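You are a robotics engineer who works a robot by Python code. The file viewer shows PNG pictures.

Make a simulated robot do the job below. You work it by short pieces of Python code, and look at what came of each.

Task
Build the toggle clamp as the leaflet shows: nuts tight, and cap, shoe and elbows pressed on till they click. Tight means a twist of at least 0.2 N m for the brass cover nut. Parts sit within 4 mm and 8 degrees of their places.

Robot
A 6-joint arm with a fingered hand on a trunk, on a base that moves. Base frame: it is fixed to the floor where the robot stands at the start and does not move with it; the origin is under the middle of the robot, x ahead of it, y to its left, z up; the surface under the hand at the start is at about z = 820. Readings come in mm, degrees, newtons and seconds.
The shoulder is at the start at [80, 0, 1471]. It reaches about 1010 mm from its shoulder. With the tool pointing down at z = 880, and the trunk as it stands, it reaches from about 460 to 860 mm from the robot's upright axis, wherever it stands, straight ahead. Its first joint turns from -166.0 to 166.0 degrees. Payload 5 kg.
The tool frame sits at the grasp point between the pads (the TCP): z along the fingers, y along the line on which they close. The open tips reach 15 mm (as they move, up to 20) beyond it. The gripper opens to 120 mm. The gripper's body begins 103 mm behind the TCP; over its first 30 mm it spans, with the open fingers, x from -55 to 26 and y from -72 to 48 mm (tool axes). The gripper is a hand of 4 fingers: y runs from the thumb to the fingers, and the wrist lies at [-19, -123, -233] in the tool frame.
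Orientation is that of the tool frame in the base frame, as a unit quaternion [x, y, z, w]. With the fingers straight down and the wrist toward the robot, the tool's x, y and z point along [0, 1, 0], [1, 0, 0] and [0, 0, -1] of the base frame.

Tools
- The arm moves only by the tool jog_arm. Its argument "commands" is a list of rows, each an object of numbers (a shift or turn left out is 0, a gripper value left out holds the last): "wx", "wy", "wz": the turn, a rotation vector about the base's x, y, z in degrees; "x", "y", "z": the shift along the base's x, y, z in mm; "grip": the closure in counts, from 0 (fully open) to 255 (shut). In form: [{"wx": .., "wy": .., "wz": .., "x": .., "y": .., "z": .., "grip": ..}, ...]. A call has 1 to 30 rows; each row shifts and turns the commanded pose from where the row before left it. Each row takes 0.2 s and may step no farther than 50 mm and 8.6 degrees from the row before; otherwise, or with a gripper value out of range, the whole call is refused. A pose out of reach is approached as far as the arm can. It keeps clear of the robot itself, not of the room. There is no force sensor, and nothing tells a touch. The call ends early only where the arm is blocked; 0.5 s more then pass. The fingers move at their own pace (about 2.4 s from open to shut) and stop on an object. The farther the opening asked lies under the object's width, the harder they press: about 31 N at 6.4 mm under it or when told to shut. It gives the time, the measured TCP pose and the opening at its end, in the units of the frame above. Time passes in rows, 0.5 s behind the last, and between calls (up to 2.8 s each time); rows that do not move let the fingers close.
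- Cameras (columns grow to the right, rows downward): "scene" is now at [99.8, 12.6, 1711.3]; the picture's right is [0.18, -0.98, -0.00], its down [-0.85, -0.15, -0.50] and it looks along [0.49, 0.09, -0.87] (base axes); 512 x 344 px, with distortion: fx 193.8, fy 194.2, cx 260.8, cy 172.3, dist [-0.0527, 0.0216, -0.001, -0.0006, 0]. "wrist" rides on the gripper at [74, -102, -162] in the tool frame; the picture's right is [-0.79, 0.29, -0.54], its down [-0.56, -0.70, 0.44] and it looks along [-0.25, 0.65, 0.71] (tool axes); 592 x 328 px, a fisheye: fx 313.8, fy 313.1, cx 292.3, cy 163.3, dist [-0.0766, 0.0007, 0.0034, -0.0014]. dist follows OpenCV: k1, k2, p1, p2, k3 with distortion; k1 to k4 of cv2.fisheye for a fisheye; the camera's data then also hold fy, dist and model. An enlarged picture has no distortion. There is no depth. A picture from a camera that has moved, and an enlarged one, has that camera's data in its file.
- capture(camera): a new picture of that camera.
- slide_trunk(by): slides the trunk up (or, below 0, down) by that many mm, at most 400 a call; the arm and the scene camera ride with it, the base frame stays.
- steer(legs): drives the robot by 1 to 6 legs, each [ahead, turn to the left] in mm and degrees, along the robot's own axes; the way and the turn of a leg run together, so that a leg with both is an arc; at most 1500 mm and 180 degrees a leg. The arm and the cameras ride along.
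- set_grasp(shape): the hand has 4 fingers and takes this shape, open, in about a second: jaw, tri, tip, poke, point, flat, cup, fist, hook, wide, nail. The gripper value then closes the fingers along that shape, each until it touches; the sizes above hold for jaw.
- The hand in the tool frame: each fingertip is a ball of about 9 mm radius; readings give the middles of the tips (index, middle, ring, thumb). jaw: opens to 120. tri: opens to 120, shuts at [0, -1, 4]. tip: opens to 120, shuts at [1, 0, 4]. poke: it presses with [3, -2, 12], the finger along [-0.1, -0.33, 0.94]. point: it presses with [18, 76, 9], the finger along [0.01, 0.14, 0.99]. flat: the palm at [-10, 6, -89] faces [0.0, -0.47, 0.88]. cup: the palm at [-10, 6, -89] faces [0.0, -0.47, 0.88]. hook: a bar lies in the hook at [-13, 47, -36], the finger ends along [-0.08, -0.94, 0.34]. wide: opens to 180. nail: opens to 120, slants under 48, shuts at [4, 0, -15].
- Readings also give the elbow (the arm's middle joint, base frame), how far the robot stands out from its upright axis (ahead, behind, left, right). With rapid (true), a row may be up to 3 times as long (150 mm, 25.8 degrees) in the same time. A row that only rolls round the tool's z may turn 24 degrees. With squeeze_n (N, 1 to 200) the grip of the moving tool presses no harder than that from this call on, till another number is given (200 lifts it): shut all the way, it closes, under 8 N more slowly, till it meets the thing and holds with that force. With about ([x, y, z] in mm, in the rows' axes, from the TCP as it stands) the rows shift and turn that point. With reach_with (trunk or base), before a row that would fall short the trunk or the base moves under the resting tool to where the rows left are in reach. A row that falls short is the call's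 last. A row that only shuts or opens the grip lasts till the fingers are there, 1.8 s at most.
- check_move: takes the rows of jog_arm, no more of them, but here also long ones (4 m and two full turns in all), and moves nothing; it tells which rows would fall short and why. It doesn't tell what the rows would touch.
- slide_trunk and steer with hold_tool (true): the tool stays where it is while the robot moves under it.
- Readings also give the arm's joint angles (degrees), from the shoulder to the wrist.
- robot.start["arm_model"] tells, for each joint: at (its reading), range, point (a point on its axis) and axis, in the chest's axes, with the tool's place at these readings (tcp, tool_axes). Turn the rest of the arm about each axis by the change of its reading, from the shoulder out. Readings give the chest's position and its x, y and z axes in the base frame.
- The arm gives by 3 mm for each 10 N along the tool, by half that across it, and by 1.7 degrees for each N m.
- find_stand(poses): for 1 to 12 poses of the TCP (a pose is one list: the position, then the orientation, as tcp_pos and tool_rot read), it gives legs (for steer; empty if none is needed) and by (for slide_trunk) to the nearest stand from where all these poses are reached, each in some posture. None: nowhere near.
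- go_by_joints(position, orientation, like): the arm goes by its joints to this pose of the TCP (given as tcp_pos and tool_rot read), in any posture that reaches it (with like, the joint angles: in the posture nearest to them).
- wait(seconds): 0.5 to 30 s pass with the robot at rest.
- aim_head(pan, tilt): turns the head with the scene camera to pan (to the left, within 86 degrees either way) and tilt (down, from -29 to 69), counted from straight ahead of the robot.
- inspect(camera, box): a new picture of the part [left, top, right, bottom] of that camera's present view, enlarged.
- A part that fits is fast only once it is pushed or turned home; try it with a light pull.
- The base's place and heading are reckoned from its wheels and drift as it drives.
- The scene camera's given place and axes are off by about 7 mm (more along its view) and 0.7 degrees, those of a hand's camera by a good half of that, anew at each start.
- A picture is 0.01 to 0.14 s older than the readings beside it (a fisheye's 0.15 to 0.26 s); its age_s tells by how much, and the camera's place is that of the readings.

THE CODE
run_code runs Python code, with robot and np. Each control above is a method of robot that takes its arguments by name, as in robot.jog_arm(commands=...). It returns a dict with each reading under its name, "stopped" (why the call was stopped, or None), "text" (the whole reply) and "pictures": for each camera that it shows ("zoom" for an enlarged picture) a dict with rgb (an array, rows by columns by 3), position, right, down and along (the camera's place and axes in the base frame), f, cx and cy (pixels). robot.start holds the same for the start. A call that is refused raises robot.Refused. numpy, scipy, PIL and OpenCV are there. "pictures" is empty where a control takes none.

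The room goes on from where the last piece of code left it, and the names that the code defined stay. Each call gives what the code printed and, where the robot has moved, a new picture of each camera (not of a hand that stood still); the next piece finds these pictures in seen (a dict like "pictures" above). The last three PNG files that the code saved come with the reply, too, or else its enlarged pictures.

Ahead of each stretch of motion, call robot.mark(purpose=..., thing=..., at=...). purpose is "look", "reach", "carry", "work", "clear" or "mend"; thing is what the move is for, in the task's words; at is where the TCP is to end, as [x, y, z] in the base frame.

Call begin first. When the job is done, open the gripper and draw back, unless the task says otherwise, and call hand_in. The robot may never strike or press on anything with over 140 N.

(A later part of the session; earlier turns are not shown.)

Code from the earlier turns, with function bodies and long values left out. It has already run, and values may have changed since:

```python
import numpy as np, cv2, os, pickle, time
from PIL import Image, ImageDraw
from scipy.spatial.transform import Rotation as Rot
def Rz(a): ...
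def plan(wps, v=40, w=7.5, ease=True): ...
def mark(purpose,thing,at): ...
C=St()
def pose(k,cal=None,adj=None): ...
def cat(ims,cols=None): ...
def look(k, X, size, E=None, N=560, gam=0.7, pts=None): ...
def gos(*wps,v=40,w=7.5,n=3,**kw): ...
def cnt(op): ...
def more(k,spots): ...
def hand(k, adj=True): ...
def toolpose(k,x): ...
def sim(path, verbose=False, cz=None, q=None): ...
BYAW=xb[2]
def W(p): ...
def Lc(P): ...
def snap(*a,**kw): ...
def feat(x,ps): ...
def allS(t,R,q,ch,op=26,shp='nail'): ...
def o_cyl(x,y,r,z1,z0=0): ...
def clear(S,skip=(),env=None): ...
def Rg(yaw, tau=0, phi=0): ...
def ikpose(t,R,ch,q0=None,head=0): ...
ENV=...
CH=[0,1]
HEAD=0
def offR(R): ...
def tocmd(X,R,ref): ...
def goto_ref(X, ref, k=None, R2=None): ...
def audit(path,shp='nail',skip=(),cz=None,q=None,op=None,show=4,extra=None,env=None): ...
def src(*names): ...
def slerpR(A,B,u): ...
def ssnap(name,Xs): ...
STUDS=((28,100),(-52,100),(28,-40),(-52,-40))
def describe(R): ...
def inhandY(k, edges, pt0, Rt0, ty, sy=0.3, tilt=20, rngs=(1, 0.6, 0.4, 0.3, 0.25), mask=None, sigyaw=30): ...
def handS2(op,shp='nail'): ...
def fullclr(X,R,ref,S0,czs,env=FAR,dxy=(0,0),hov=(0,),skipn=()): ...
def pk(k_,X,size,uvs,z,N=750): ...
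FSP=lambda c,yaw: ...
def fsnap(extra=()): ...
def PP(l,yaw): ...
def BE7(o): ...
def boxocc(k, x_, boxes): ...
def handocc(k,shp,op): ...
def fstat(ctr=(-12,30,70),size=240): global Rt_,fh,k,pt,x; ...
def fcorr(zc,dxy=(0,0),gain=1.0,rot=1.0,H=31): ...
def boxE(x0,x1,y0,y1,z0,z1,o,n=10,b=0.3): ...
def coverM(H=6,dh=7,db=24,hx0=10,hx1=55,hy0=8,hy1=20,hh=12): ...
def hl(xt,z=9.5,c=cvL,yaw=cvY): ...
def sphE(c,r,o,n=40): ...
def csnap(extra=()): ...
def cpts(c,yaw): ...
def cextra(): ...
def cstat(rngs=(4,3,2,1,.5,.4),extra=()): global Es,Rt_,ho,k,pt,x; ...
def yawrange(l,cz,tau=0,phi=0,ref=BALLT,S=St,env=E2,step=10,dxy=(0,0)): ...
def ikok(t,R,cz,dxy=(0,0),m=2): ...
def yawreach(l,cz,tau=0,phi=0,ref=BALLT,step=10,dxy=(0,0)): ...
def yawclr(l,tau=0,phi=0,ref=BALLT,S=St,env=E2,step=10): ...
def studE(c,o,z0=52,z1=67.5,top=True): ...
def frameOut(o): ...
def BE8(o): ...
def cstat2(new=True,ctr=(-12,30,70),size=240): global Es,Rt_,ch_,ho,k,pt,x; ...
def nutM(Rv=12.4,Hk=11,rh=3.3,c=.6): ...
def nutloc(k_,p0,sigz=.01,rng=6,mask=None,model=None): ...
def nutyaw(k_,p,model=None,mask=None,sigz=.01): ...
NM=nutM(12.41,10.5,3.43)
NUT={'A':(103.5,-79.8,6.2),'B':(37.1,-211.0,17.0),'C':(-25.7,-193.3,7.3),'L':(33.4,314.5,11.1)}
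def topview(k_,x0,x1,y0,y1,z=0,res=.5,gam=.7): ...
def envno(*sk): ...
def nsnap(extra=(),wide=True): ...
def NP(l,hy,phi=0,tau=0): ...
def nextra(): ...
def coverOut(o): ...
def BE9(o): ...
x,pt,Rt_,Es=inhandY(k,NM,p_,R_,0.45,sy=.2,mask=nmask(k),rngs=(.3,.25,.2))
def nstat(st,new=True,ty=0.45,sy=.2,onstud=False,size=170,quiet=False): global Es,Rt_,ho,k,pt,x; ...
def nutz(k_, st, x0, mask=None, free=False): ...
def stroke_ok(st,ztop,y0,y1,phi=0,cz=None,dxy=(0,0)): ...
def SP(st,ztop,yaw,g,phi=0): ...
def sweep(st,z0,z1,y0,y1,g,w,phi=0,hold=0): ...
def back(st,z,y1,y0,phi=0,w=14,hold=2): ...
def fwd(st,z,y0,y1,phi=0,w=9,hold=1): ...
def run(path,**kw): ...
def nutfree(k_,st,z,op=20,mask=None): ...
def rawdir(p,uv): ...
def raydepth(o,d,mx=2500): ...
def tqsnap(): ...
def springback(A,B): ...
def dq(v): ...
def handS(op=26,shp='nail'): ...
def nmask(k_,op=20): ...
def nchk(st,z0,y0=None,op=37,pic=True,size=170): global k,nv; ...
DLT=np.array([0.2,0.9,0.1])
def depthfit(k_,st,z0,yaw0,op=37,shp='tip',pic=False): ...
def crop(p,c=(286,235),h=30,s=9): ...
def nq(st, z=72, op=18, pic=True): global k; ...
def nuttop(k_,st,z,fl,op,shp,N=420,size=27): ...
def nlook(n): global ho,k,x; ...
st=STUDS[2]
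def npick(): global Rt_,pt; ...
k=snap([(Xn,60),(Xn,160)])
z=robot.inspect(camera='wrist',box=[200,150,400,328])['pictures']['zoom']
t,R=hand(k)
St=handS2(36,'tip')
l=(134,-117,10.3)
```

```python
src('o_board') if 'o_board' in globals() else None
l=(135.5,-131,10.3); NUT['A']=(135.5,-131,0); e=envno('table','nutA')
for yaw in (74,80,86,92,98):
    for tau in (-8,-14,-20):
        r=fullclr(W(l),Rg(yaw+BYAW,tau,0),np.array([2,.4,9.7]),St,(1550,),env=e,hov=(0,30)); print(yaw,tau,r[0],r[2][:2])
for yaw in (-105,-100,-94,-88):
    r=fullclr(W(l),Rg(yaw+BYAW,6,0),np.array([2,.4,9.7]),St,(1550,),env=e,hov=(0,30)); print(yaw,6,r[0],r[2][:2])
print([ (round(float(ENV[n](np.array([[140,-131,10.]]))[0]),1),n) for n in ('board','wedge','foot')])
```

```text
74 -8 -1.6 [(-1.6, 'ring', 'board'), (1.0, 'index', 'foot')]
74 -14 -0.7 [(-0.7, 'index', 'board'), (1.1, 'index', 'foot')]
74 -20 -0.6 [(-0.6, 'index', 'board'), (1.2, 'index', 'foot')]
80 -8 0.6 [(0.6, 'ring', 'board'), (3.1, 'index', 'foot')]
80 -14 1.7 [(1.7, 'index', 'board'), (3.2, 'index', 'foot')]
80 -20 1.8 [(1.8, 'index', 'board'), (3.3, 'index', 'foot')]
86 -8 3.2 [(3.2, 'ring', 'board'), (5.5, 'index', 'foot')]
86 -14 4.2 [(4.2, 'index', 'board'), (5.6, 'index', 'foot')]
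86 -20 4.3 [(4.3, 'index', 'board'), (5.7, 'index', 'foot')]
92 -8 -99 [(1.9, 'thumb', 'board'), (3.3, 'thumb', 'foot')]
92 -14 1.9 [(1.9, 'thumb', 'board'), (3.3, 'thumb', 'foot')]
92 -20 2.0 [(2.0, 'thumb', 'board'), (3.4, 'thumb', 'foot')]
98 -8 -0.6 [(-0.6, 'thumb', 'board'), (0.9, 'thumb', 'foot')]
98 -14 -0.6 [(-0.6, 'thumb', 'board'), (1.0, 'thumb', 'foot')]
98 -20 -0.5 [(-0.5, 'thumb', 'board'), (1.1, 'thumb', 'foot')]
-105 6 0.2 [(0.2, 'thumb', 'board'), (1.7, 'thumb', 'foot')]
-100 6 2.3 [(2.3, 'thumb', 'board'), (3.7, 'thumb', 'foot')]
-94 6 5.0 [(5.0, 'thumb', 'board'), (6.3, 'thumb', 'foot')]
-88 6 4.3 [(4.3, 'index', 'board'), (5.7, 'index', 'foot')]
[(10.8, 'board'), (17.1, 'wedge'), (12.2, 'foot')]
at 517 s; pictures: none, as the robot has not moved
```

```python
NREF=np.array([2,.4,9.7]); Rn=Rg(86+BYAW,-13,0); Xn=W(l); pn=tocmd(Xn,Rn,NREF)+[.8,1.2,.8]; g=cnt(35)
pa=plan([(C.p+[0,0,26],C.R,g),(pn+[-8,8,34],slerpR(C.R,Rn,.8),g),(pn+[0,0,26],Rn,g)],v=12,w=7); pa+=[pa[-1]]*3
audit(pa,'tip',skip=('table','nutA'),op=36,show=4)
ENV['nutA']=o_cyl(135.5,-131,14,15.5); audit(pa[3:],'tip',skip=('table',),op=36,show=4)
```

```text
margins [144.4  77.2  44.1 124.2  35.   50.6] err 0.00 max step [1.2 2.8 5.1 2.3 2.3 8. ]
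rows 15 [(5.2, 'thumb', 'elbowN', 5), (16.9, 'index', 'board', 11), (19.8, 'thumb', 'base', 0), (21.3, 'index', 'foot', 0)]
margins [144.4  79.   44.1 124.2  35.   50.6] err 0.00 max step [1.1 2.8 5.1 1.9 2.3 7.7]
rows 12 [(5.2, 'thumb', 'elbowN', 2), (15.2, 'thumb', 'nutA', 8), (16.9, 'index', 'board', 8), (23.2, 'index', 'wedge', 8)]
at 517 s; pictures: none, as the robot has not moved
```

```python
pa=plan([(C.p+[0,0,34],C.R,g),(pn+[-8,8,42],slerpR(C.R,Rn,.8),g),(pn+[0,0,26],Rn,g)],v=13,w=7); pa+=[pa[-1]]*3
audit(pa[2:],'tip',skip=('table',),op=36,show=3)
mark('mend','brass cover nut',Xn-Rn@NREF); run(pa)
k=snap([(Xn,60),(Xn,130)],wide=False); Image.fromarray(look(k,Xn,110,N=900)).save('a.png')
```

```text
margins [144.4  76.8  44.1 124.3  34.5  50.6] err 0.01 max step [1.1 3.  5.9 2.1 2.4 8.2]
rows 13 [(13.0, 'thumb', 'elbowN', 3), (15.2, 'thumb', 'nutA', 9), (16.9, 'index', 'board', 9)]
t 519.8 tcp [635.4, -63.9, 862.7] yaw 89.2 dev [-2.8 -0.1 -0.2] [0.09 0.37 0.39] open 32.4 elb [298.2, -77.6, 1219.3] q [  20   29   47   39  -81 -121] stop None
view w168
at 520 s; pictures: scene, wrist, a.png
```

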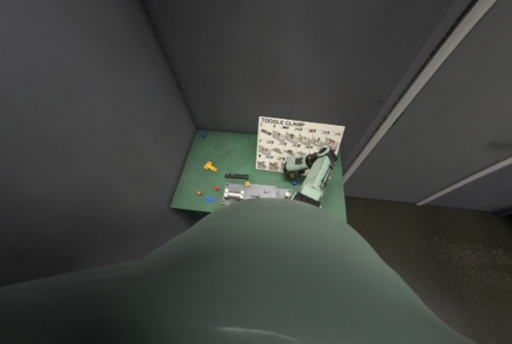

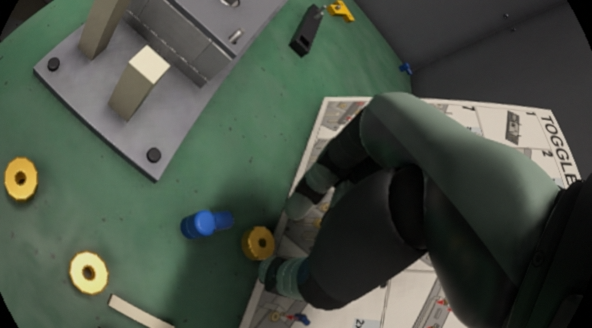

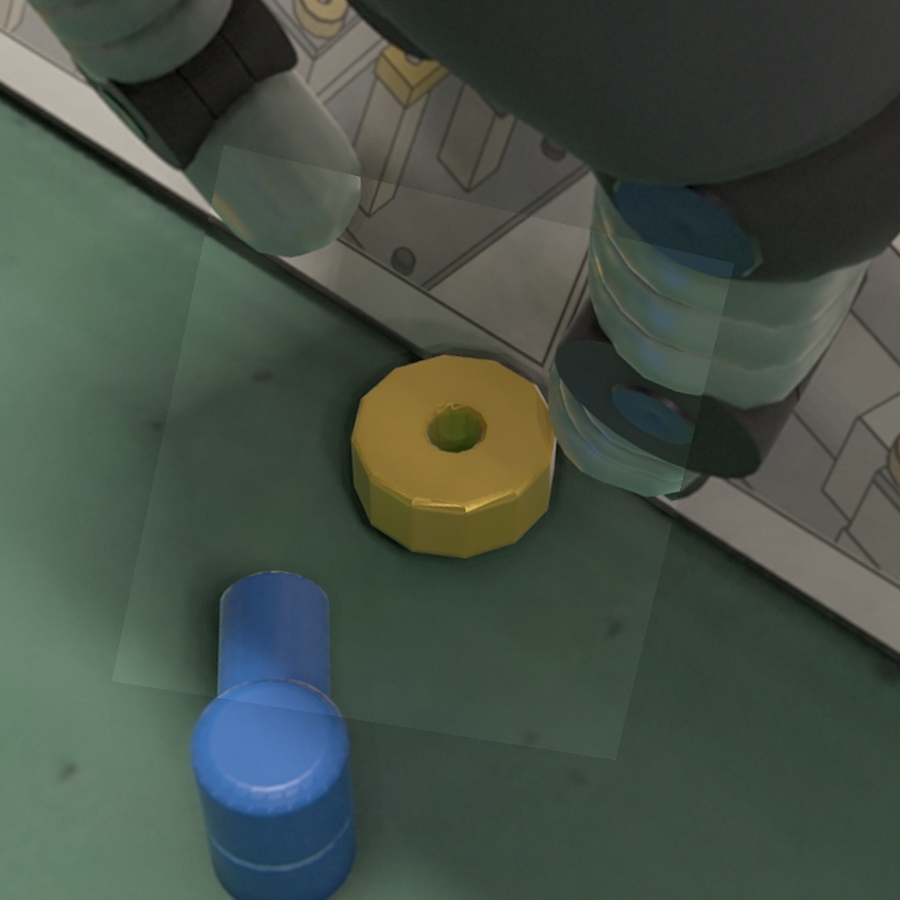

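```python
more(k,[(W((86,-143,14)),55),(W((37,-211,8)),45),(W((-26,-193,8)),45)]); kE=k
ho=handocc(k,'tip',34); x,xt,E=nutloc(k,W((134.5,-132,15.5)),mask=ho); x,xt,E=nutyaw(k,x[:3],mask=ho)
t,R=hand(k); print(Lc(x[:3]),(x[3]-BYAW-15)%30,xt,describe(R),t-C.p-offR(C.R))
print('foot',pk(k,Xn,110,[(10,95),(400,345),(690,530),(890,655)],0,N=900))
l=Lc(x[:3])*[1,1,0]+[0,0,10.3]; fl=(x[3]-BYAW-15)%30
for yaw in (fl+60,fl+90):
    r=fullclr(W(l),Rg(yaw+BYAW,-13,0),NREF,handS2(33,'tip'),(1550,),env=e,hov=(0,30)); print(yaw,r[0],r[2][:2])
Image.fromarray(look(k,x[:3],60,E,N=600)).save('a.png')
```

```text
[ 135.26 -131.85   15.5 ] 29.106242793262286 [ 7.38 -2.17 29.94] yaw 86.4 tau -12.7 phi 0.0 [-0.07  0.49 -0.66]
foot [array([156.53, -29.41,   0.  ]), array([ 152.63, -109.16,    0.  ]), array([ 150.38, -157.47,    0.  ]), array([ 149.35, -186.44,    0.  ])]
89.10624279326228 3.4 [(3.4, 'thumb', 'board'), (4.7, 'thumb', 'foot')]
119.10624279326228 -8.0 [(-8.0, 'thumb', 'board'), (-2.8, 'thumb', 'foot')]
at 520 s; pictures: a.png
```

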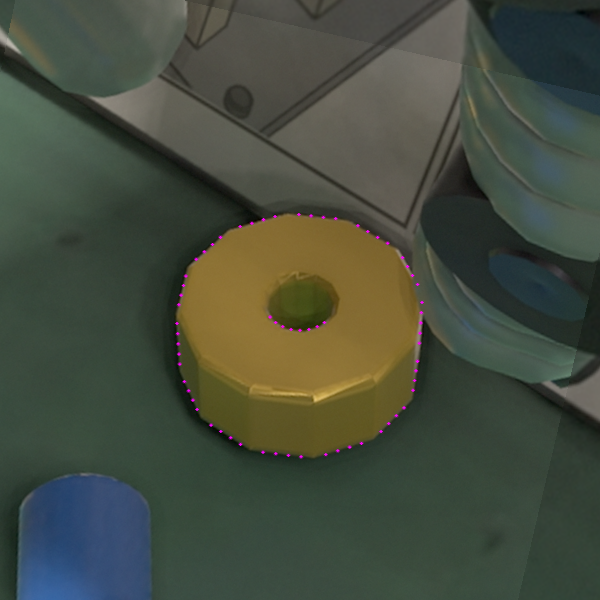

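```python
Xm=x[:3]-[0,0,5.2]; p,R2=goto_ref(Xm,NREF,k,Rz(2.3)@C.R)
gos((p,R2),v=8,n=3)
def ncentre():
    global k,x
    k=snap([(x[:3]-[0,0,5],50)],wide=False); ho=handocc(k,'tip',33)
    x,xt,E=nutyaw(k,x[:3],mask=ho); t,R=hand(k); m_=R.T@(x[:3]-[0,0,5.2]-t); print(Lc(x[:3]),'flats',(x[3]-BYAW-15)%30,'mid in tool',m_,describe(R),[f_ for f_ in C.r['fingertips'] if f_[2]>-10])
    Image.fromarray(look(k,x[:3],70,E,N=600)).save('a.png'); return m_
m_=ncentre()
```

```text
t 521.5 tcp [634.7, -67.0, 836.5] yaw 91.3 dev [-2.7 -0.7 -0.3] [-0.03  0.37  0.15] open 33.1 elb [324.2, -86.4, 1238.0] q [  20   34   33   40  -75 -129] stop None
view w169
[ 136.24 -131.2    15.5 ] flats 29.143591106366987 mid in tool [2.05 2.02 9.95] yaw 88.4 tau -12.6 phi 0.1 [[0.2, 26.1, 5.0], [-0.2, -27.3, 3.7]]
at 522 s; pictures: scene, wrist, a.png
```

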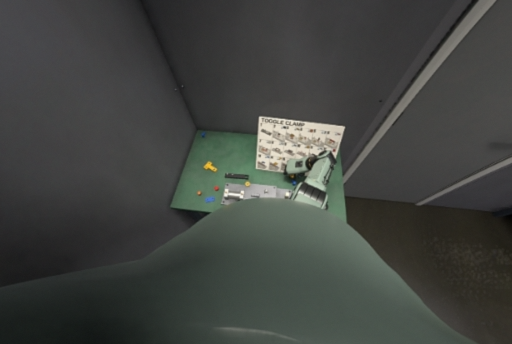

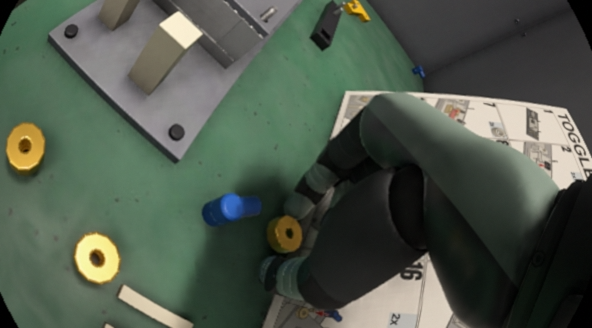

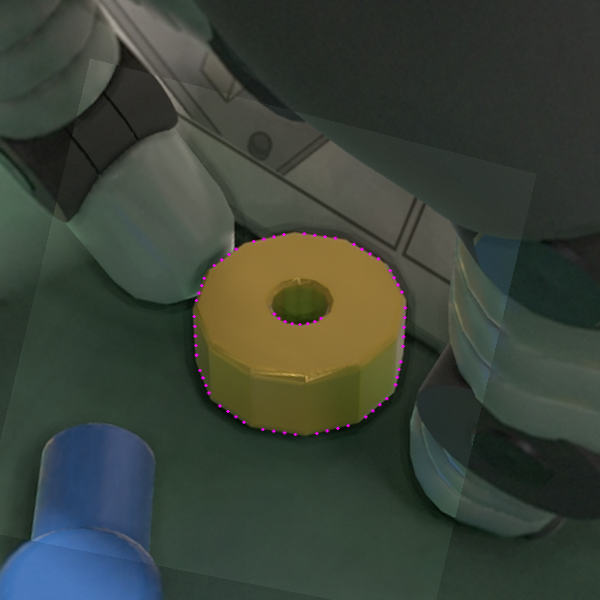

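```python
run([(C.p+[0,.6,0],C.R,C.g)]+[(C.p+[0,.6,0],C.R,255)]*3,squeeze_n=10); print([f_ for f_ in C.r['fingertips'] if f_[2]>-10])
assert C.r['opening']>15
pt,Rt_=toolpose(k,x); pt=pt+[0,-1.6,0]
mark('carry','brass cover nut',W((*st,80)))
gos((C.p+[-3,0,18],C.R),v=6,n=2)
k=nsnap(wide=False); x,pt,Rt_,Es=inhandY(k,NM,pt,Rt_,0.45,sy=.2,mask=nmask(k),rngs=(2,1.5,1,.6,.4,.3)); print(C.r['opening'],pt+Rt_@[0,0,-5.2])
Image.fromarray(look(k,x[:3]-[0,0,5],60,Es,N=700,gam=.55)).save('a.png')
```

```text
t 523.0 tcp [633.5, -65.9, 836.5] yaw 91.3 dev [-3.9 -0.2 -0.3] [-0.03  0.37  0.15] open 22.5 elb [324.2, -86.4, 1238.0] q [  20   34   33   40  -75 -129] stop None
[[2.4, 18.8, 4.3], [-0.6, -17.9, 3.2]]
t 524.5 tcp [632.6, -66.0, 854.3] yaw 91.3 dev [-1.8 -0.3 -0.5] [-0.03  0.37  0.15] open 20.9 elb [302.9, -83.3, 1221.3] q [  20   31   43   39  -80 -125] stop None
view w170
  tool [1.28 0.47 4.14] local [ 133.04 -131.5    34.15] yaw 12.64 tilt [-1.93  0.94  0.  ]
20.9 [2.5  0.29 9.2 ]
at 525 s; pictures: scene, wrist, a.png
```

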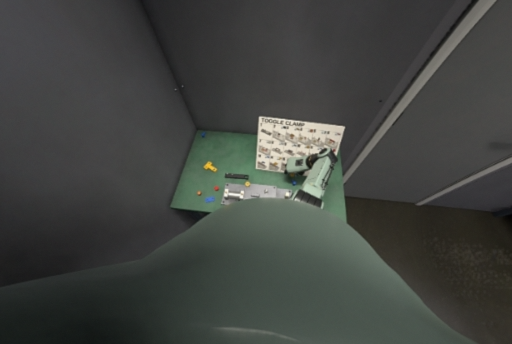

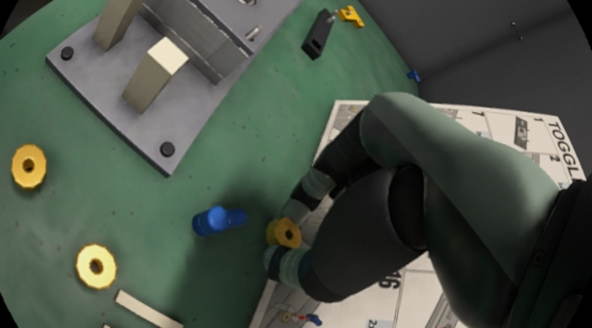

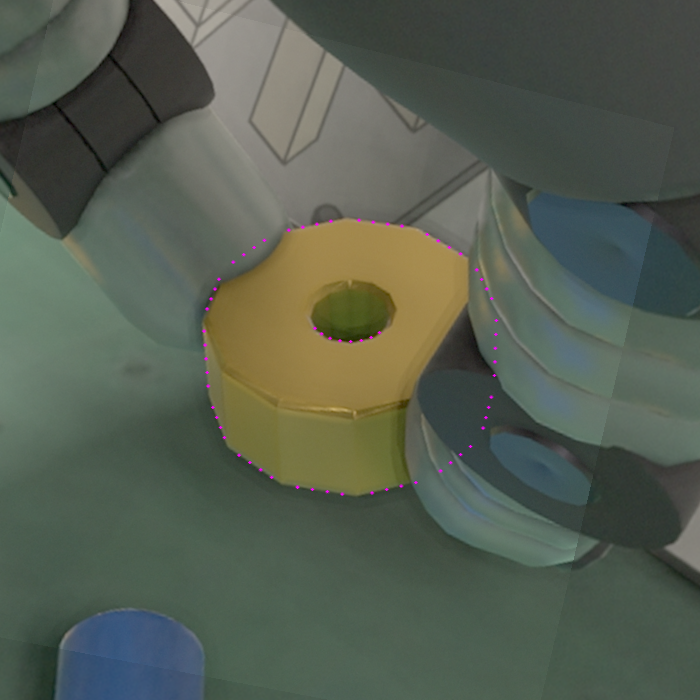

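```python
NMID=np.array([2.1,0.4,9.6])
def tauf(yaw,t0): return -t0*np.clip(yaw/90,-1,1)
def SP(st,ztop,yaw,g,t0=0,dy=0):
    R=Rg(yaw+BYAW,tauf(yaw,t0),0); return tocmd(W((*st,ztop-5.3)),R,NMID-[0,dy,0])-DLT,R,g
def stroke_ok(st,ztop,y0,y1,t0=0,cz=None,dxy=(0,0)):
    cz=cz or C.r['chest position'][2]; q=None; M=[]
    for yaw in np.linspace(y0,y1,int(abs(y1-y0)/10)+2):
        p,R,_=SP(st,ztop,yaw,0,t0); q,e=ikpose(p,R,np.array([CH[0]+dxy[0],CH[1]+dxy[1],cz]),q0=q,head=HEAD); M.append(np.r_[q,e])
    M=np.array(M); return 'q2min %.0f q3 %.0f..%.0f q5min %.1f q6 %.0f..%.0f err %.1f'%(M[:,1].min(),M[:,2].min(),M[:,2].max(),M[:,4].min(),M[:,5].min(),M[:,5].max(),M[:,6].max())
for t0 in (0,13):
    for a,b in ((120,-120),(135,-135),(150,-150)): print('FR',t0,a,b,stroke_ok(STUDS[2],75,a,b,t0))
for nm,s_ in (('NR',STUDS[3]),('NL',STUDS[1])):
    for dx in (0,-60,-90,-120):
        for a,b in ((120,-120),(135,-135),(150,-120),(150,-150)): print(nm,dx,a,b,stroke_ok(s_,75,a,b,0,1558,(dx,0)))
```

```text
FR 0 120 -120 q2min -9 q3 62..103 q5min -113.1 q6 -127..128 err 0.0
FR 0 135 -135 q2min -9 q3 56..103 q5min -115.0 q6 -139..141 err 6.7
FR 0 150 -150 q2min -9 q3 52..103 q5min -115.0 q6 -152..155 err 14.6
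FR 13 120 -120 q2min -9 q3 72..103 q5min -108.2 q6 -134..137 err 0.0
FR 13 135 -135 q2min -9 q3 65..103 q5min -113.2 q6 -147..150 err 0.0
FR 13 150 -150 q2min -9 q3 59..103 q5min -115.0 q6 -160..164 err 5.1
NR 0 120 -120 q2min -20 q3 79..111 q5min -115.0 q6 -126..129 err 8.4
NR 0 135 -135 q2min -20 q3 75..111 q5min -115.0 q6 -138..142 err 28.1
NR 0 150 -120 q2min -20 q3 73..111 q5min -115.0 q6 -151..129 err 29.7
NR 0 150 -150 q2min -20 q3 73..110 q5min -115.0 q6 -151..155 err 41.3
NR -60 120 -120 q2min -11 q3 65..104 q5min -113.3 q6 -127..128 err 0.0
NR -60 135 -135 q2min -11 q3 61..104 q5min -115.0 q6 -140..141 err 8.7
NR -60 150 -120 q2min -11 q3 57..104 q5min -115.0 q6 -152..128 err 5.3
NR -60 150 -150 q2min -11 q3 57..104 q5min -115.0 q6 -152..155 err 18.0
NR -90 120 -120 q2min -7 q3 57..100 q5min -110.9 q6 -128..128 err 0.0
NR -90 135 -135 q2min -7 q3 51..100 q5min -114.1 q6 -141..142 err 0.0
NR -90 150 -120 q2min -7 q3 46..100 q5min -112.0 q6 -153..128 err 0.0
NR -90 150 -150 q2min -7 q3 46..100 q5min -115.0 q6 -153..155 err 2.2
NR -120 120 -120 q2min -3 q3 46..96 q5min -107.9 q6 -130..129 err 0.0
NR -120 135 -135 q2min -3 q3 38..96 q5min -110.2 q6 -143..143 err 0.0
NR -120 150 -120 q2min -3 q3 30..96 q5min -107.9 q6 -156..129 err 0.0
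NR -120 150 -150 q2min -3 q3 30..96 q5min -110.5 q6 -156..156 err 0.0
NL 0 120 -120 q2min -16 q3 74..108 q5min -115.0 q6 -110..147 err 23.3
NL 0 135 -135 q2min -16 q3 70..108 q5min -115.0 q6 -121..161 err 31.5
NL 0 150 -120 q2min -16 q3 71..108 q5min -115.0 q6 -134..147 err 23.3
NL 0 150 -150 q2min -16 q3 67..108 q5min -115.0 q6 -134..172 err 33.6
NL -60 120 -120 q2min -8 q3 61..101 q5min -115.0 q6 -113..145 err 2.2
NL -60 135 -135 q2min -8 q3 55..101 q5min -115.0 q6 -125..158 err 7.5
NL -60 150 -120 q2min -8 q3 55..101 q5min -115.0 q6 -138..145 err 2.2
NL -60 150 -150 q2min -8 q3 51..101 q5min -115.0 q6 -138..172 err 8.0
NL -90 120 -120 q2min -4 q3 53..97 q5min -112.0 q6 -115..144 err 0.0
NL -90 135 -135 q2min -4 q3 45..97 q5min -112.5 q6 -127..158 err 0.0
NL -90 150 -120 q2min -4 q3 44..97 q5min -112.0 q6 -140..144 err 0.0
NL -90 150 -150 q2min -4 q3 39..97 q5min -112.6 q6 -140..171 err 0.0
NL -120 120 -120 q2min -0 q3 42..93 q5min -107.3 q6 -117..145 err 0.0
NL -120 135 -135 q2min -0 q3 30..93 q5min -107.2 q6 -131..158 err 0.0
NL -120 150 -120 q2min -0 q3 26..93 q5min -107.3 q6 -144..145 err 0.0
NL -120 150 -150 q2min -0 q3 8..93 q5min -107.3 q6 -144..171 err 1.5
at 525 s; pictures: none, as the robot has not moved
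```

```python
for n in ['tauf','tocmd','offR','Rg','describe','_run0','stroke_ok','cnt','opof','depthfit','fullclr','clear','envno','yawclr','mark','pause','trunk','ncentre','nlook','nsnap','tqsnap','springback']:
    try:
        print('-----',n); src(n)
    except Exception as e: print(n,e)
print(list(ENV.keys()))
print(C.p,describe(C.R),C.g,C.r['opening'],C.r['fingertips'],C.r['joint angles'] if 'joint angles' in C.r else C.r.keys())
```

```text
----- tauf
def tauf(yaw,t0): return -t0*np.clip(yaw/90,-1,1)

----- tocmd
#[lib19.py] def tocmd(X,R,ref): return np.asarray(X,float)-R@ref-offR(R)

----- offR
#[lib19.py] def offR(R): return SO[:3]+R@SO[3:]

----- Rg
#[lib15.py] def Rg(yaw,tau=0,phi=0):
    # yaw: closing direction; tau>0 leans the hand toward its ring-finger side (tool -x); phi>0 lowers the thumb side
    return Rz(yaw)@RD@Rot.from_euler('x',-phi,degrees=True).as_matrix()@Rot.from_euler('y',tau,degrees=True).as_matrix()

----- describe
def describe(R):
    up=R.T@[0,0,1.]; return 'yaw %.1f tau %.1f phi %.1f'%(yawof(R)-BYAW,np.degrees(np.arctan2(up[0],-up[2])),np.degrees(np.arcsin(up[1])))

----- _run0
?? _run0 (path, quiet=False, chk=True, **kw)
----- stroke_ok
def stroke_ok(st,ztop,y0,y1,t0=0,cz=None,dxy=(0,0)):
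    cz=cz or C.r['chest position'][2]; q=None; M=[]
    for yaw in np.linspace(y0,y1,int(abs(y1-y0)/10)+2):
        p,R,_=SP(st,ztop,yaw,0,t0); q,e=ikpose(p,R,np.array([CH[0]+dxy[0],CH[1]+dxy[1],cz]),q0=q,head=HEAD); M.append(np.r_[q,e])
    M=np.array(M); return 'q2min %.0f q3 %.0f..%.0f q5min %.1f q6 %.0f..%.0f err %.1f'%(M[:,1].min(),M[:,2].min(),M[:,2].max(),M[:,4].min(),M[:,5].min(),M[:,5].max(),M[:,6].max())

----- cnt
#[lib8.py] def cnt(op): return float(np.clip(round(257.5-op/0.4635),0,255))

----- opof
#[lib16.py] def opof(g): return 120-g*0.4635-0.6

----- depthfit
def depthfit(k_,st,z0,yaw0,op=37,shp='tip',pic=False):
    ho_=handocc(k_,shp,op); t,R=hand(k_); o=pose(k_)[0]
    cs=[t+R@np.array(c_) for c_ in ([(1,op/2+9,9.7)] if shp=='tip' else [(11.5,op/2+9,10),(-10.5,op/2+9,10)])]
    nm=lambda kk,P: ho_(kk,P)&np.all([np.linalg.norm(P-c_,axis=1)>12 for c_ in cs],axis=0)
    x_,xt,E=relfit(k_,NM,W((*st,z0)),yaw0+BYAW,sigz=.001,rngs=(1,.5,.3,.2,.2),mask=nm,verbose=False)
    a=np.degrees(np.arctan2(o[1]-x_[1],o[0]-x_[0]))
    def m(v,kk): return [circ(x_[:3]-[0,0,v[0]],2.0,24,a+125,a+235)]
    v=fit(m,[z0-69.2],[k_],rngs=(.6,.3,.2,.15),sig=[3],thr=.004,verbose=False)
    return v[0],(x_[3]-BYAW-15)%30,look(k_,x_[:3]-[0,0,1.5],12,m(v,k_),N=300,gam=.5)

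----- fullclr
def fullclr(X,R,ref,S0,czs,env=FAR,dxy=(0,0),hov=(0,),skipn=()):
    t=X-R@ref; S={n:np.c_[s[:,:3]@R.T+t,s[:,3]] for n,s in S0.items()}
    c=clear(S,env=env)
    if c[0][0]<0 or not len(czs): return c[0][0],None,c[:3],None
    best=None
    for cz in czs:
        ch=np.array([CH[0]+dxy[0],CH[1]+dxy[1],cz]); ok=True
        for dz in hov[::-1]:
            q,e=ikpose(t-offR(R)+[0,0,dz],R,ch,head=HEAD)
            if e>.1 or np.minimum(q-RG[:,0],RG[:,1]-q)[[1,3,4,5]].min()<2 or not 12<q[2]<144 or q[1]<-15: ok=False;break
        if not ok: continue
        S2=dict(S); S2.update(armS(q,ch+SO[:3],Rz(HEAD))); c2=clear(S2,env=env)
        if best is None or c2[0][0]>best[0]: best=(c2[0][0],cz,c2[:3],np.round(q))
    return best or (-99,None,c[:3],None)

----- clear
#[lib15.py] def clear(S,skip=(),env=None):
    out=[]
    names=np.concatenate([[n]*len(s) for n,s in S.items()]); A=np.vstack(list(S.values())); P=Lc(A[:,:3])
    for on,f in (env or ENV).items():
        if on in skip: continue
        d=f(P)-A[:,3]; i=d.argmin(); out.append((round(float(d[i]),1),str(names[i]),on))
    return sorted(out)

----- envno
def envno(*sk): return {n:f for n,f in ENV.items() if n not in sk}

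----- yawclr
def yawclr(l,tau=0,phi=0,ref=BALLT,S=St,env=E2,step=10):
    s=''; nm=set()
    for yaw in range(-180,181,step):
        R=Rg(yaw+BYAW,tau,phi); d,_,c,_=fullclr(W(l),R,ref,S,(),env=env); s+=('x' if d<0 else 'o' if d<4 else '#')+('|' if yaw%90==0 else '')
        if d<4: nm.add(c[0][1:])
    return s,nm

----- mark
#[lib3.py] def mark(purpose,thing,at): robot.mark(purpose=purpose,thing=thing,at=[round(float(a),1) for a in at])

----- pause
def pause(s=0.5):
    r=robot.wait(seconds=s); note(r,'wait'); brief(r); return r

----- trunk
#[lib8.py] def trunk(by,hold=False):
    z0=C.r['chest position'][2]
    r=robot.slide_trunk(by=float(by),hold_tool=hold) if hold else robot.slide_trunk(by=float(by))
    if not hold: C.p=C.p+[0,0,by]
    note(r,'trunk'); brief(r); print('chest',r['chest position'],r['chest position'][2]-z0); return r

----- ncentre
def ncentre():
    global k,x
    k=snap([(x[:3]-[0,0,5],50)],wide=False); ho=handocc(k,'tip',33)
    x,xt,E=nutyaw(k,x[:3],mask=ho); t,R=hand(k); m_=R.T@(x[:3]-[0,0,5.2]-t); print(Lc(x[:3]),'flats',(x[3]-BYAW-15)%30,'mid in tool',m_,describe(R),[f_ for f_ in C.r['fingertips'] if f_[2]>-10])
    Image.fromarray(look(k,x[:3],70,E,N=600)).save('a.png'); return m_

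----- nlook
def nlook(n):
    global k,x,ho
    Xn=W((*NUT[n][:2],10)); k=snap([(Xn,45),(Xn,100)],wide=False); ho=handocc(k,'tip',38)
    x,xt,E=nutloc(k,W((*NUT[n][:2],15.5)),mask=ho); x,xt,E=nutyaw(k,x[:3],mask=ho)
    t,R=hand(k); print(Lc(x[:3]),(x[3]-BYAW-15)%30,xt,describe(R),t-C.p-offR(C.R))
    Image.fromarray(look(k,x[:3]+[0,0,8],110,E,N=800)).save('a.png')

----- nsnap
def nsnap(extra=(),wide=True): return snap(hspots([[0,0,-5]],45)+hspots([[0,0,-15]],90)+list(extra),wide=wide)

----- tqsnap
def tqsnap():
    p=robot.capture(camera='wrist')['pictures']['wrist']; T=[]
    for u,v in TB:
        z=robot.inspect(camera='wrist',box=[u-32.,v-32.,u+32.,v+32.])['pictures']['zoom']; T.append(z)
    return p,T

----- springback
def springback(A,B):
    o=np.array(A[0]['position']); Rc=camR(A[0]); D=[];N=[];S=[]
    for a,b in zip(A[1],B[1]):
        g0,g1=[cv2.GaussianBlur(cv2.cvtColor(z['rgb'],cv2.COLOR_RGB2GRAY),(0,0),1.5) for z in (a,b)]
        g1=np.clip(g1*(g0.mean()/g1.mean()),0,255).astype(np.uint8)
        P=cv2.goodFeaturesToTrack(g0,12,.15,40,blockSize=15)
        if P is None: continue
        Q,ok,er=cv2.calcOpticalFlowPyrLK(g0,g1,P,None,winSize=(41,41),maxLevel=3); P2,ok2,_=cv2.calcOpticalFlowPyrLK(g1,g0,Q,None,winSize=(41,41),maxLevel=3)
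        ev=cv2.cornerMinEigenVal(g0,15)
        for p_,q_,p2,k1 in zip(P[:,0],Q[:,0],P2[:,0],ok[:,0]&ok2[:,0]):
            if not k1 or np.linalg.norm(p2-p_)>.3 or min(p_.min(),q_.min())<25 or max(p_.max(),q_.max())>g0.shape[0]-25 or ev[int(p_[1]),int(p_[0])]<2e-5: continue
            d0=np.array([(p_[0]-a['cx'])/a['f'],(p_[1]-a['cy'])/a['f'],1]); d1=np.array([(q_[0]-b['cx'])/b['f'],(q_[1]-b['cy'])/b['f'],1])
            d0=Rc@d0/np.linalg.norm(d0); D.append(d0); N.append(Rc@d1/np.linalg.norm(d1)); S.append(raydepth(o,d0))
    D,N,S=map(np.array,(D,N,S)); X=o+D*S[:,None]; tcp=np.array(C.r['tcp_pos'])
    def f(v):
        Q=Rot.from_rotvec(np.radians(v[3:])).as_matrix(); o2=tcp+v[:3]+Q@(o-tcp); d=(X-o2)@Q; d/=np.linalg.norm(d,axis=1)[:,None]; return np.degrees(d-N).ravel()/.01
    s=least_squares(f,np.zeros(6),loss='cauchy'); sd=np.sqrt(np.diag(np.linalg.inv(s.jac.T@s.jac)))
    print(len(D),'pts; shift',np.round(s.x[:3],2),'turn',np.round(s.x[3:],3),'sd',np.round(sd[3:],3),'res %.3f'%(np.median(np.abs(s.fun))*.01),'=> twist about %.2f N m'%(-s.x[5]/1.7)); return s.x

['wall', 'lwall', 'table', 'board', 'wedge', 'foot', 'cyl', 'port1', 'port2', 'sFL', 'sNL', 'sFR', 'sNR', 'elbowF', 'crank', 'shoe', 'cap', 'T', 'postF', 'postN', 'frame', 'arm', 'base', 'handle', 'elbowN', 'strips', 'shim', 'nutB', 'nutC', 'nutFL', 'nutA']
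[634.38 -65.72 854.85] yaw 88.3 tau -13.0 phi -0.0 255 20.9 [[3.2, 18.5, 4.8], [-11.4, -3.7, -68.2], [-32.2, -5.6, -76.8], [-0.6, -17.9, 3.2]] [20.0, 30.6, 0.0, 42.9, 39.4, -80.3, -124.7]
at 525 s; pictures: none, as the robot has not moved
```

```python
ENV.pop('nutA',None)
st=STUDS[2]; print(st, pt, np.degrees(Rot.from_matrix(C.R@Rt_).as_rotvec()))
nutS=np.array([[*(pt+Rt_@np.array([0,0,-8])),14.5]])
wps=[NP((125,-128,66),92,0,-13),NP((80,-90,96),112,0,-13),NP((38,-48,96),130,0,-13),NP((*st,89),133,0,-13)]
pa=plan(wps,22,6); pa+= [pa[-1]]*3
audit(pa,'tip',op=21,extra=nutS,show=6)
print(stroke_ok(st,75,133,-133,13))
print(DLT)
```

```text
(28, -40) [1.28 0.47 4.14] [-1.91  0.77 15.28]
margins [144.2  86.5  43.9 124.9   2.3  28.6] err 0.01 max step [1.8 1.4 5.8 1.1 4.7 3. ]
rows 14 [(-2.7, 'part', 'sFR', 10), (10.0, 'part', 'frame', 10), (11.7, 'part', 'elbowN', 0), (13.3, 'index', 'crank', 10), (18.3, 'part', 'board', 0), (21.7, 'part', 'table', 0)]
q2min -9 q3 66..103 q5min -112.7 q6 -145..148 err 0.0
[0.2 0.9 0.1]
at 525 s; pictures: none, as the robot has not moved
```

```python
mark('carry','brass cover nut',NP((*st,76),133,0,-13)[0])
r=run(pa)
nstat(st)
print(Lc(x[:3]))
```

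```text
t 527.4 tcp [523.6, 21.2, 909.1] yaw 136.1 dev [-2.6 -0.7 -0.1] [-0.33  0.39  0.26] open 20.9 elb [254.2, -29.9, 1183.3] q [  10   20   69   32 -113 -144] stop None
view w171
x [ 0.41  0.67  0.44 -0.13  0.04 -0.08] sd [0.19 0.14 0.18 0.05 0.06 0.02]
  w171 280/522 med 0.05
  tool [1.23 0.5  4.22] local [ 28.26 -39.06  87.93] yaw 57.28 tilt [-2.4  -0.46  0.  ]
bottom [ 28.38 -39.71  72.44] change [-0.05  0.03  0.08] [0.17 0.13 0.02] map-cmd [-2.9   0.42 -0.52] yaw 133.2 tau -12.4 phi 0.1 [[3.2, 18.5, 4.8], [-0.6, -17.9, 3.2]]
[ 28.26 -39.06  87.93]
at 527 s; pictures: scene, wrist, a.png
```

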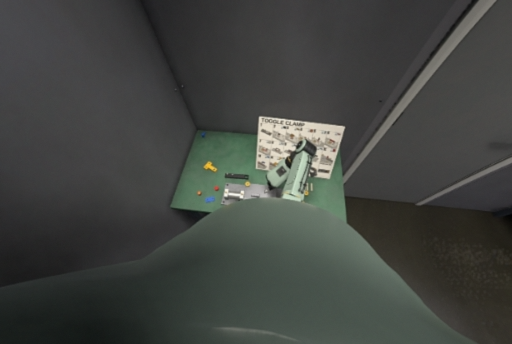

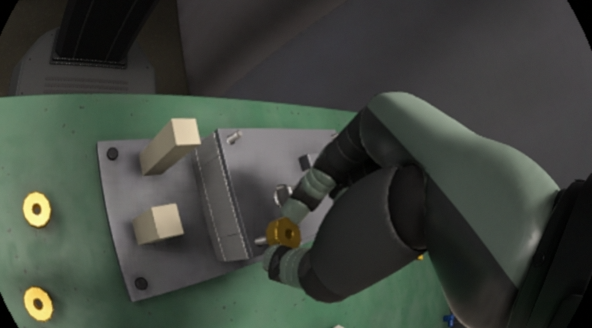

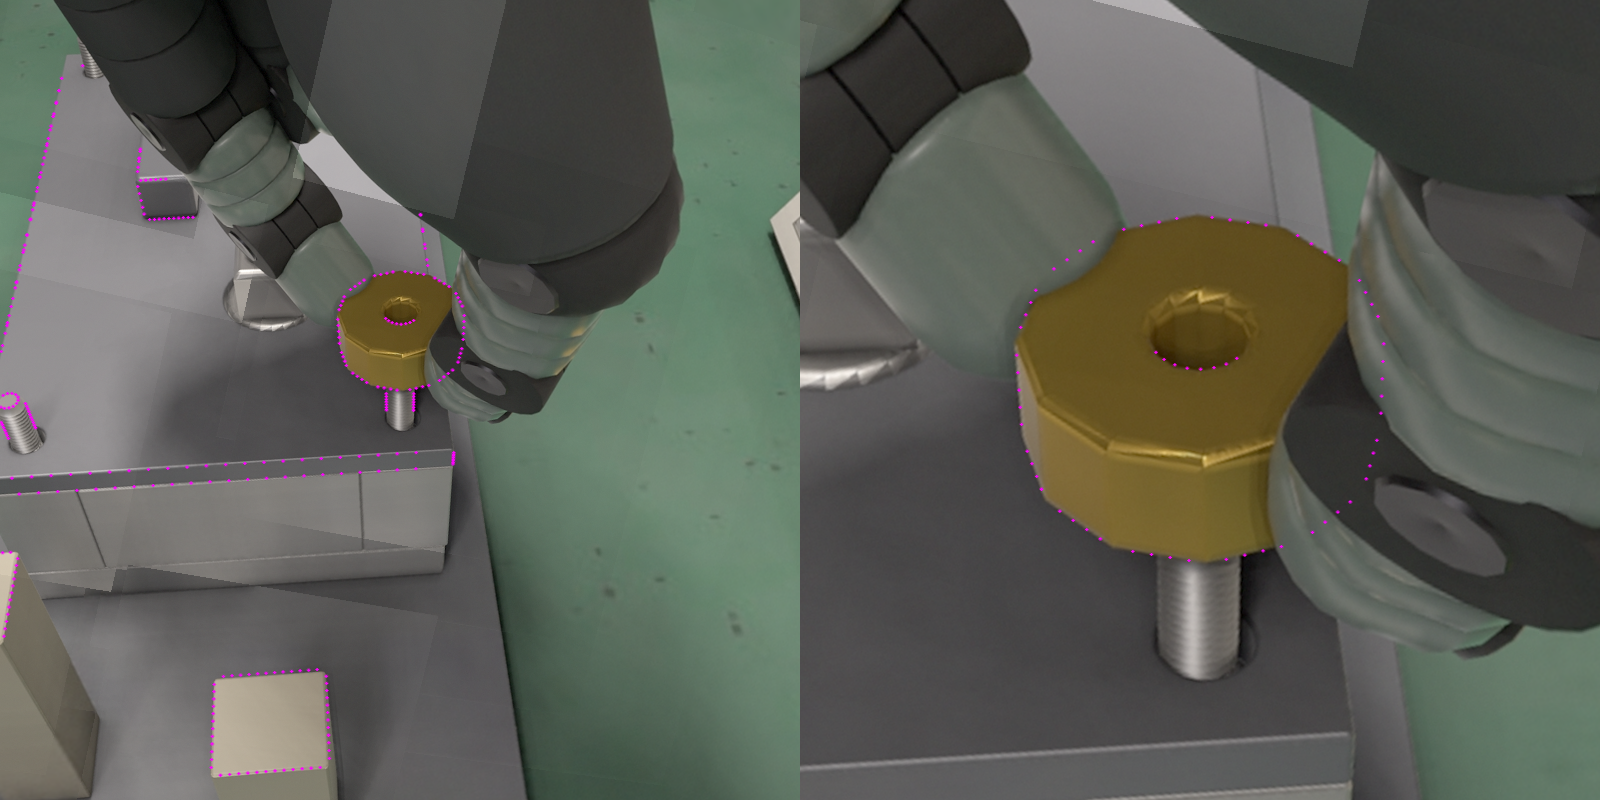

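```python
b=feat(x,[[0,0,-15.5]])[0]; print(b)
dl=np.array([st[0]-b[0],st[1]-b[1],0]); dW=W(dl)-W((0,0,0))
Q=Rot.from_rotvec(np.radians([1.2,0.2,0])).as_matrix()
Xb=W(b); p1=Xb+Q@(C.p-Xb)+dW; R1=Q@C.R
pa=[(p1+[0,0,-1.0],R1,255)]+[(p1+[0,0,-z],R1,255) for z in np.arange(2.3,13.3,1.35)]
pa+=[pa[-1]]*2
sim(pa,True)
r=run(pa)
nstat(st)
print(Lc(x[:3]))
```

```text
[ 28.38 -39.71  72.44]
margins [153.7  86.9  63.1 131.2   2.3  26.4] err 0.00 max step [0.  0.  0.3 0.1 0.2 0.1]
t 530.1 tcp [522.8, 20.2, 896.0] yaw 136.1 dev [-3.1 -1.  -0.1] [-0.03  0.18  0.32] open 20.8 elb [258.7, -33.2, 1184.2] q [  10   21   66   32 -111 -146] stop None
view w172
x [ 0.55  1.22  0.52 -0.15  0.07 -0.18] sd [0.18 0.14 0.19 0.05 0.06 0.02]
  w172 243/522 med 0.04
  tool [1.54 0.42 5.1 ] local [ 28.13 -39.79  75.27] yaw 56.78 tilt [0.43 0.82 0.  ]
bottom [ 27.91 -39.68  59.77] change [ 0.31 -0.08  0.88] [-1.85  0.01  0.94] map-cmd [-2.67  0.39  0.84] yaw 133.1 tau -13.4 phi 1.0 [[2.0, 17.4, 5.0], [0.4, -19.2, 3.1]]
[ 28.13 -39.79  75.27]
at 530 s; pictures: scene, wrist, a.png
```

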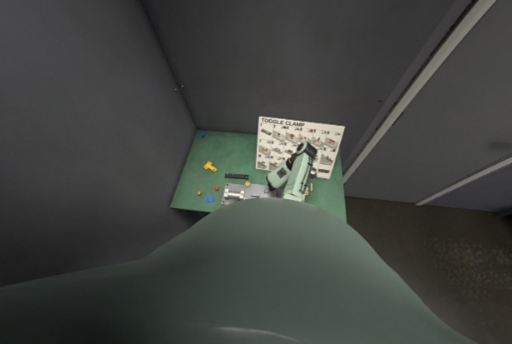

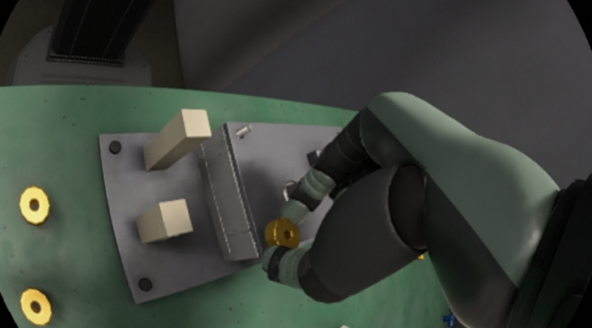

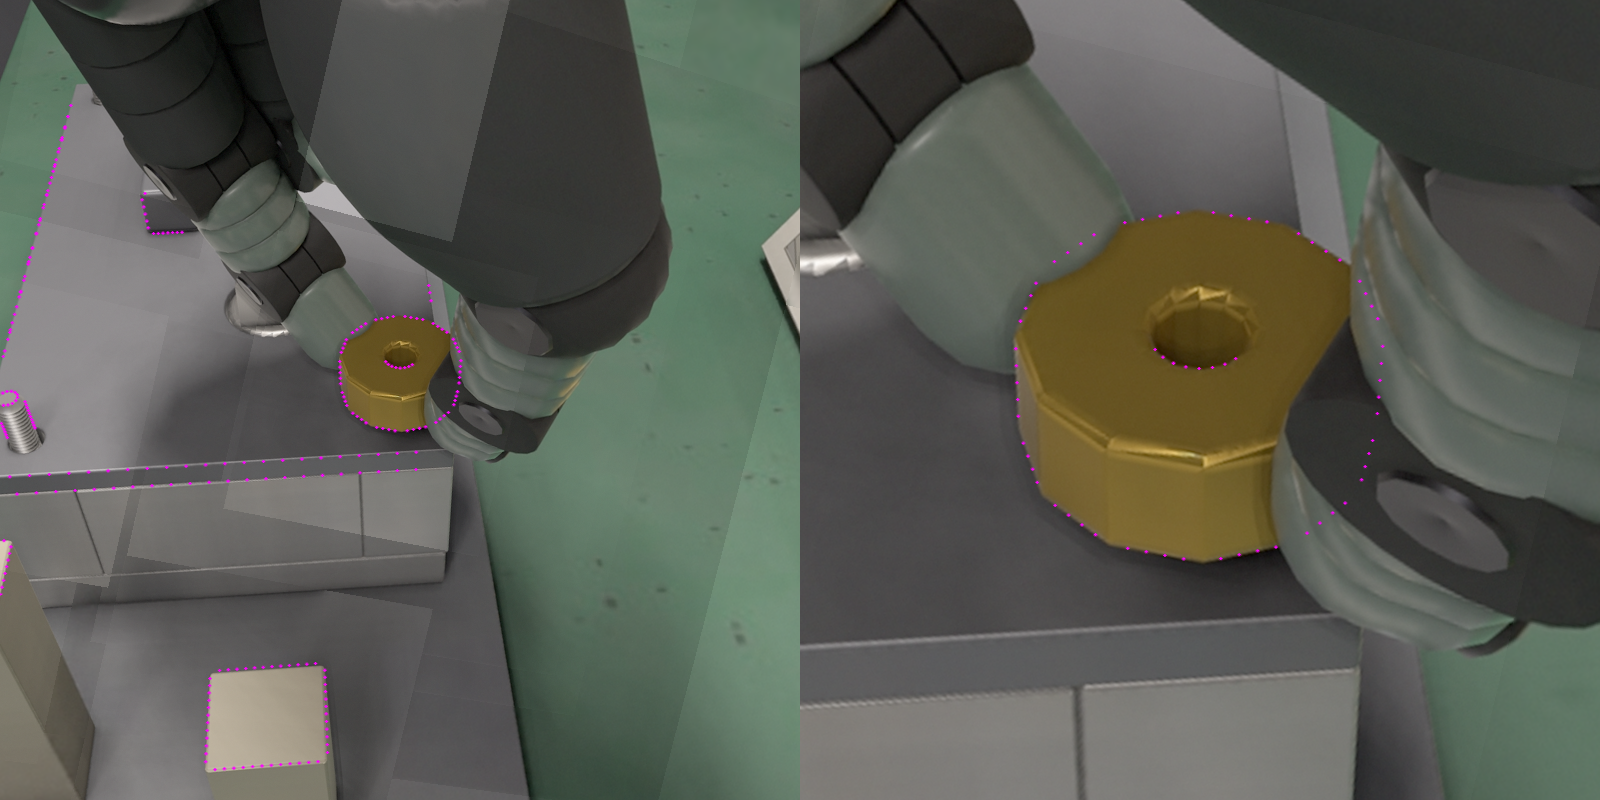

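```python
v=nchk(st,75.8,op=21)
t,R=hand(k); print(R.T@(W((*st,v[2]-5.3))-t))
p_,R_,_=SP(st,v[2],133,255,13); print(p_-C.p, np.degrees(Rot.from_matrix(R_@C.R.T).as_rotvec()))
print(C.r['tcp_pos']-C.p)
```

```text
view w173
top 75.52 flats 11.7 hand 133.2 rel -1.5 in tool [1.7 0.3 4.8] dev [0.4 1.1 0.4] [-0.25  0.23  0.16] sc 0.058 [[2.0, 17.4, 5.0], [0.4, -19.2, 3.1]]
[2.95 0.23 9.91]
[-0.22 -0.41 -0.24] [-1.2 -0.2  0. ]
[-3.08 -0.98 -0.15]
at 530 s; pictures: a.png
```

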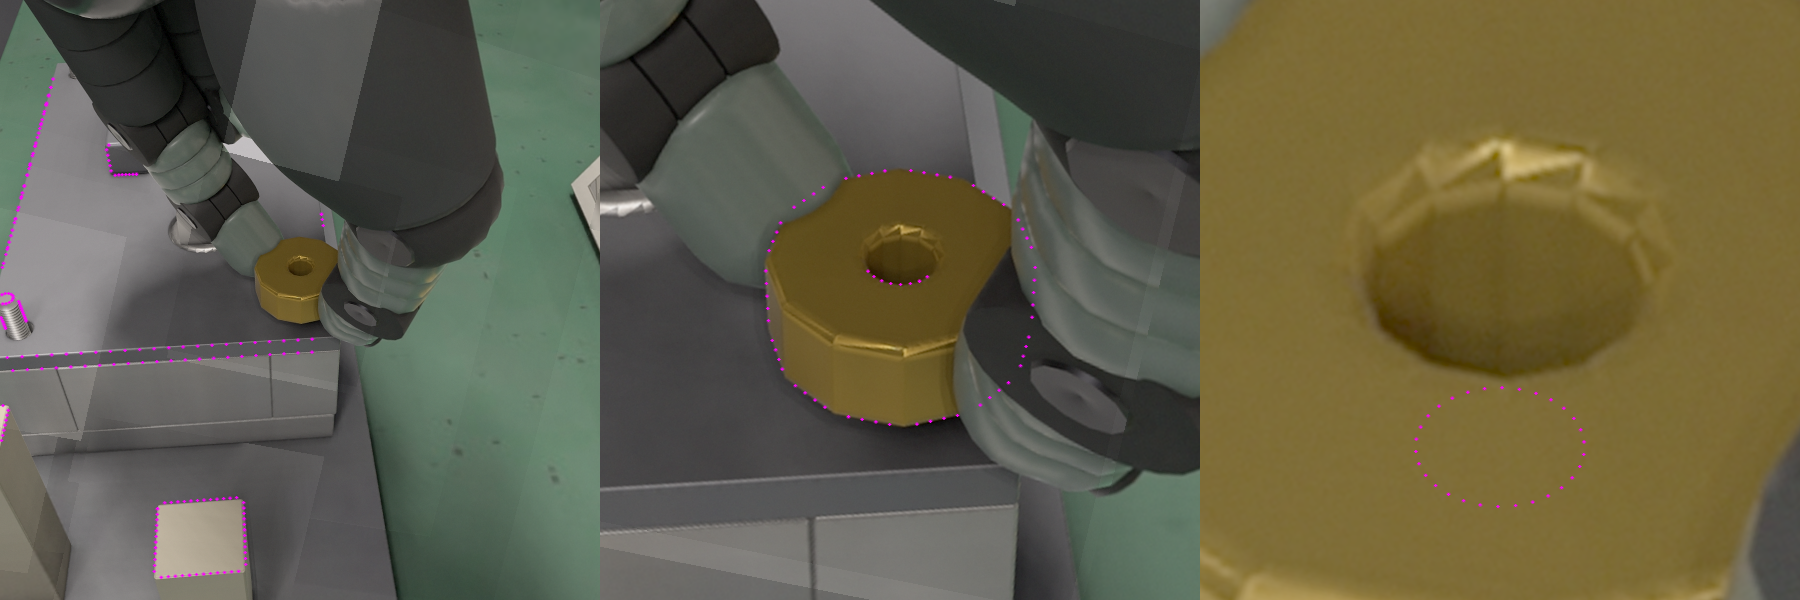

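```python
DLT=np.array([0.3,1.1,0.2])
pa=sweep(st,75.0,74.3,133,-133,255,10,13,hold=1)
q_=audit(pa,'tip',op=21,skip=('sFR',),show=4)
for z in (75,72):
  for op in (21,30,33,37):
    s=''
    for yaw in range(135,-136,-15):
        p,R,_=SP(st,z,yaw,0,13); S={n:np.c_[s_[:,:3],s_[:,3]] for n,s_ in allS(p+DLT+offR(R),R,None,None,op,'tip').items()}
        c=clear(S,skip=('sFR',)); s+='%5.1f'%c[0][0]
    print(z,op,s)
print(ENV['crank'])
```

```text
margins [142.5  57.2  44.4 125.1   2.5  23.6] err 0.02 max step [ 3.   3.7  5.1  7.7  5.9 15.1]
rows 29 [(1.7, 'thumb', 'frame', 24), (6.1, 'thumb', 'crank', 19), (28.9, 'ring', 'postN', 22), (31.0, 'thumb', 'postF', 6)]
75 21   4.0  4.0  4.0  4.0  4.0  4.0  4.0  3.0  2.8  2.8  2.8  2.7  2.7  2.6  2.6  2.6  2.6  2.6  3.2
75 30   4.0  3.3  4.0  4.0  4.0  4.3  5.5  3.4  2.8  2.8  2.8  2.7  2.7  1.3  2.6  2.6  2.6  2.7  4.4
75 33   4.0  2.0  4.0  4.0  4.0  4.5  6.2  3.6  2.8  2.8  2.8  2.7  2.7 -0.0  2.2  2.6  2.6  2.8  5.0
75 37   2.6  0.5  3.8  4.0  4.0  4.8  7.0  3.9  2.8  2.8  2.8  2.7  2.3 -1.8  1.2  2.6  2.6  3.0  5.8
72 21   1.0  1.0  1.0  1.0  1.0  1.0  1.3 -0.0 -0.2 -0.2 -0.2 -0.3 -0.3 -0.4 -0.4 -0.4 -0.4 -0.4  0.3
72 30   1.0  1.0  1.0  1.0  1.0  1.4  3.1  0.5 -0.2 -0.2 -0.2 -0.3 -0.3 -0.4 -0.4 -0.4 -0.4 -0.3  1.9
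72 33   1.0  0.5  1.0  1.0  1.0  1.7  3.9  0.8 -0.2 -0.2 -0.2 -0.3 -0.3 -1.1 -0.4 -0.4 -0.4 -0.1  2.6
72 37   1.0 -1.3  1.0  1.0  1.0  2.0  4.9  1.2 -0.2 -0.2 -0.2 -0.3 -0.3 -3.0 -0.4 -0.4 -0.4  0.2  3.5
<function <lambda> at 0x7fd318b35c60>
at 530 s; pictures: none, as the robot has not moved
```

```python
pa=sweep(st,75.1,74.4,133,-133,255,10,13,hold=2)
mark('work','brass cover nut',pa[-1][0])
r=run(pa,squeeze_n=18)
v=nchk(st,74.8,op=21)
```

```text
Traceback (most recent call last):
  File "code328", line 3, in <module>
    r=run(pa,squeeze_n=18)
  File "code276", line 3, in run
    p0=C.p.copy(); return _run0([(p0+np.round((np.asarray(p)-p0)*10)/10,R,g) for p,R,g in path],**kw)
                          ~~~~~^^^^^^^^^^^^^^^^^^^^^^^^^^^^^^^^^^^^^^^^^^^^^^^^^^^^^^^^^^^^^^^^^^^^^^
Refused: row 6 steps farther than a row can; nothing moved
at 530 s; pictures: scene, wrist
```

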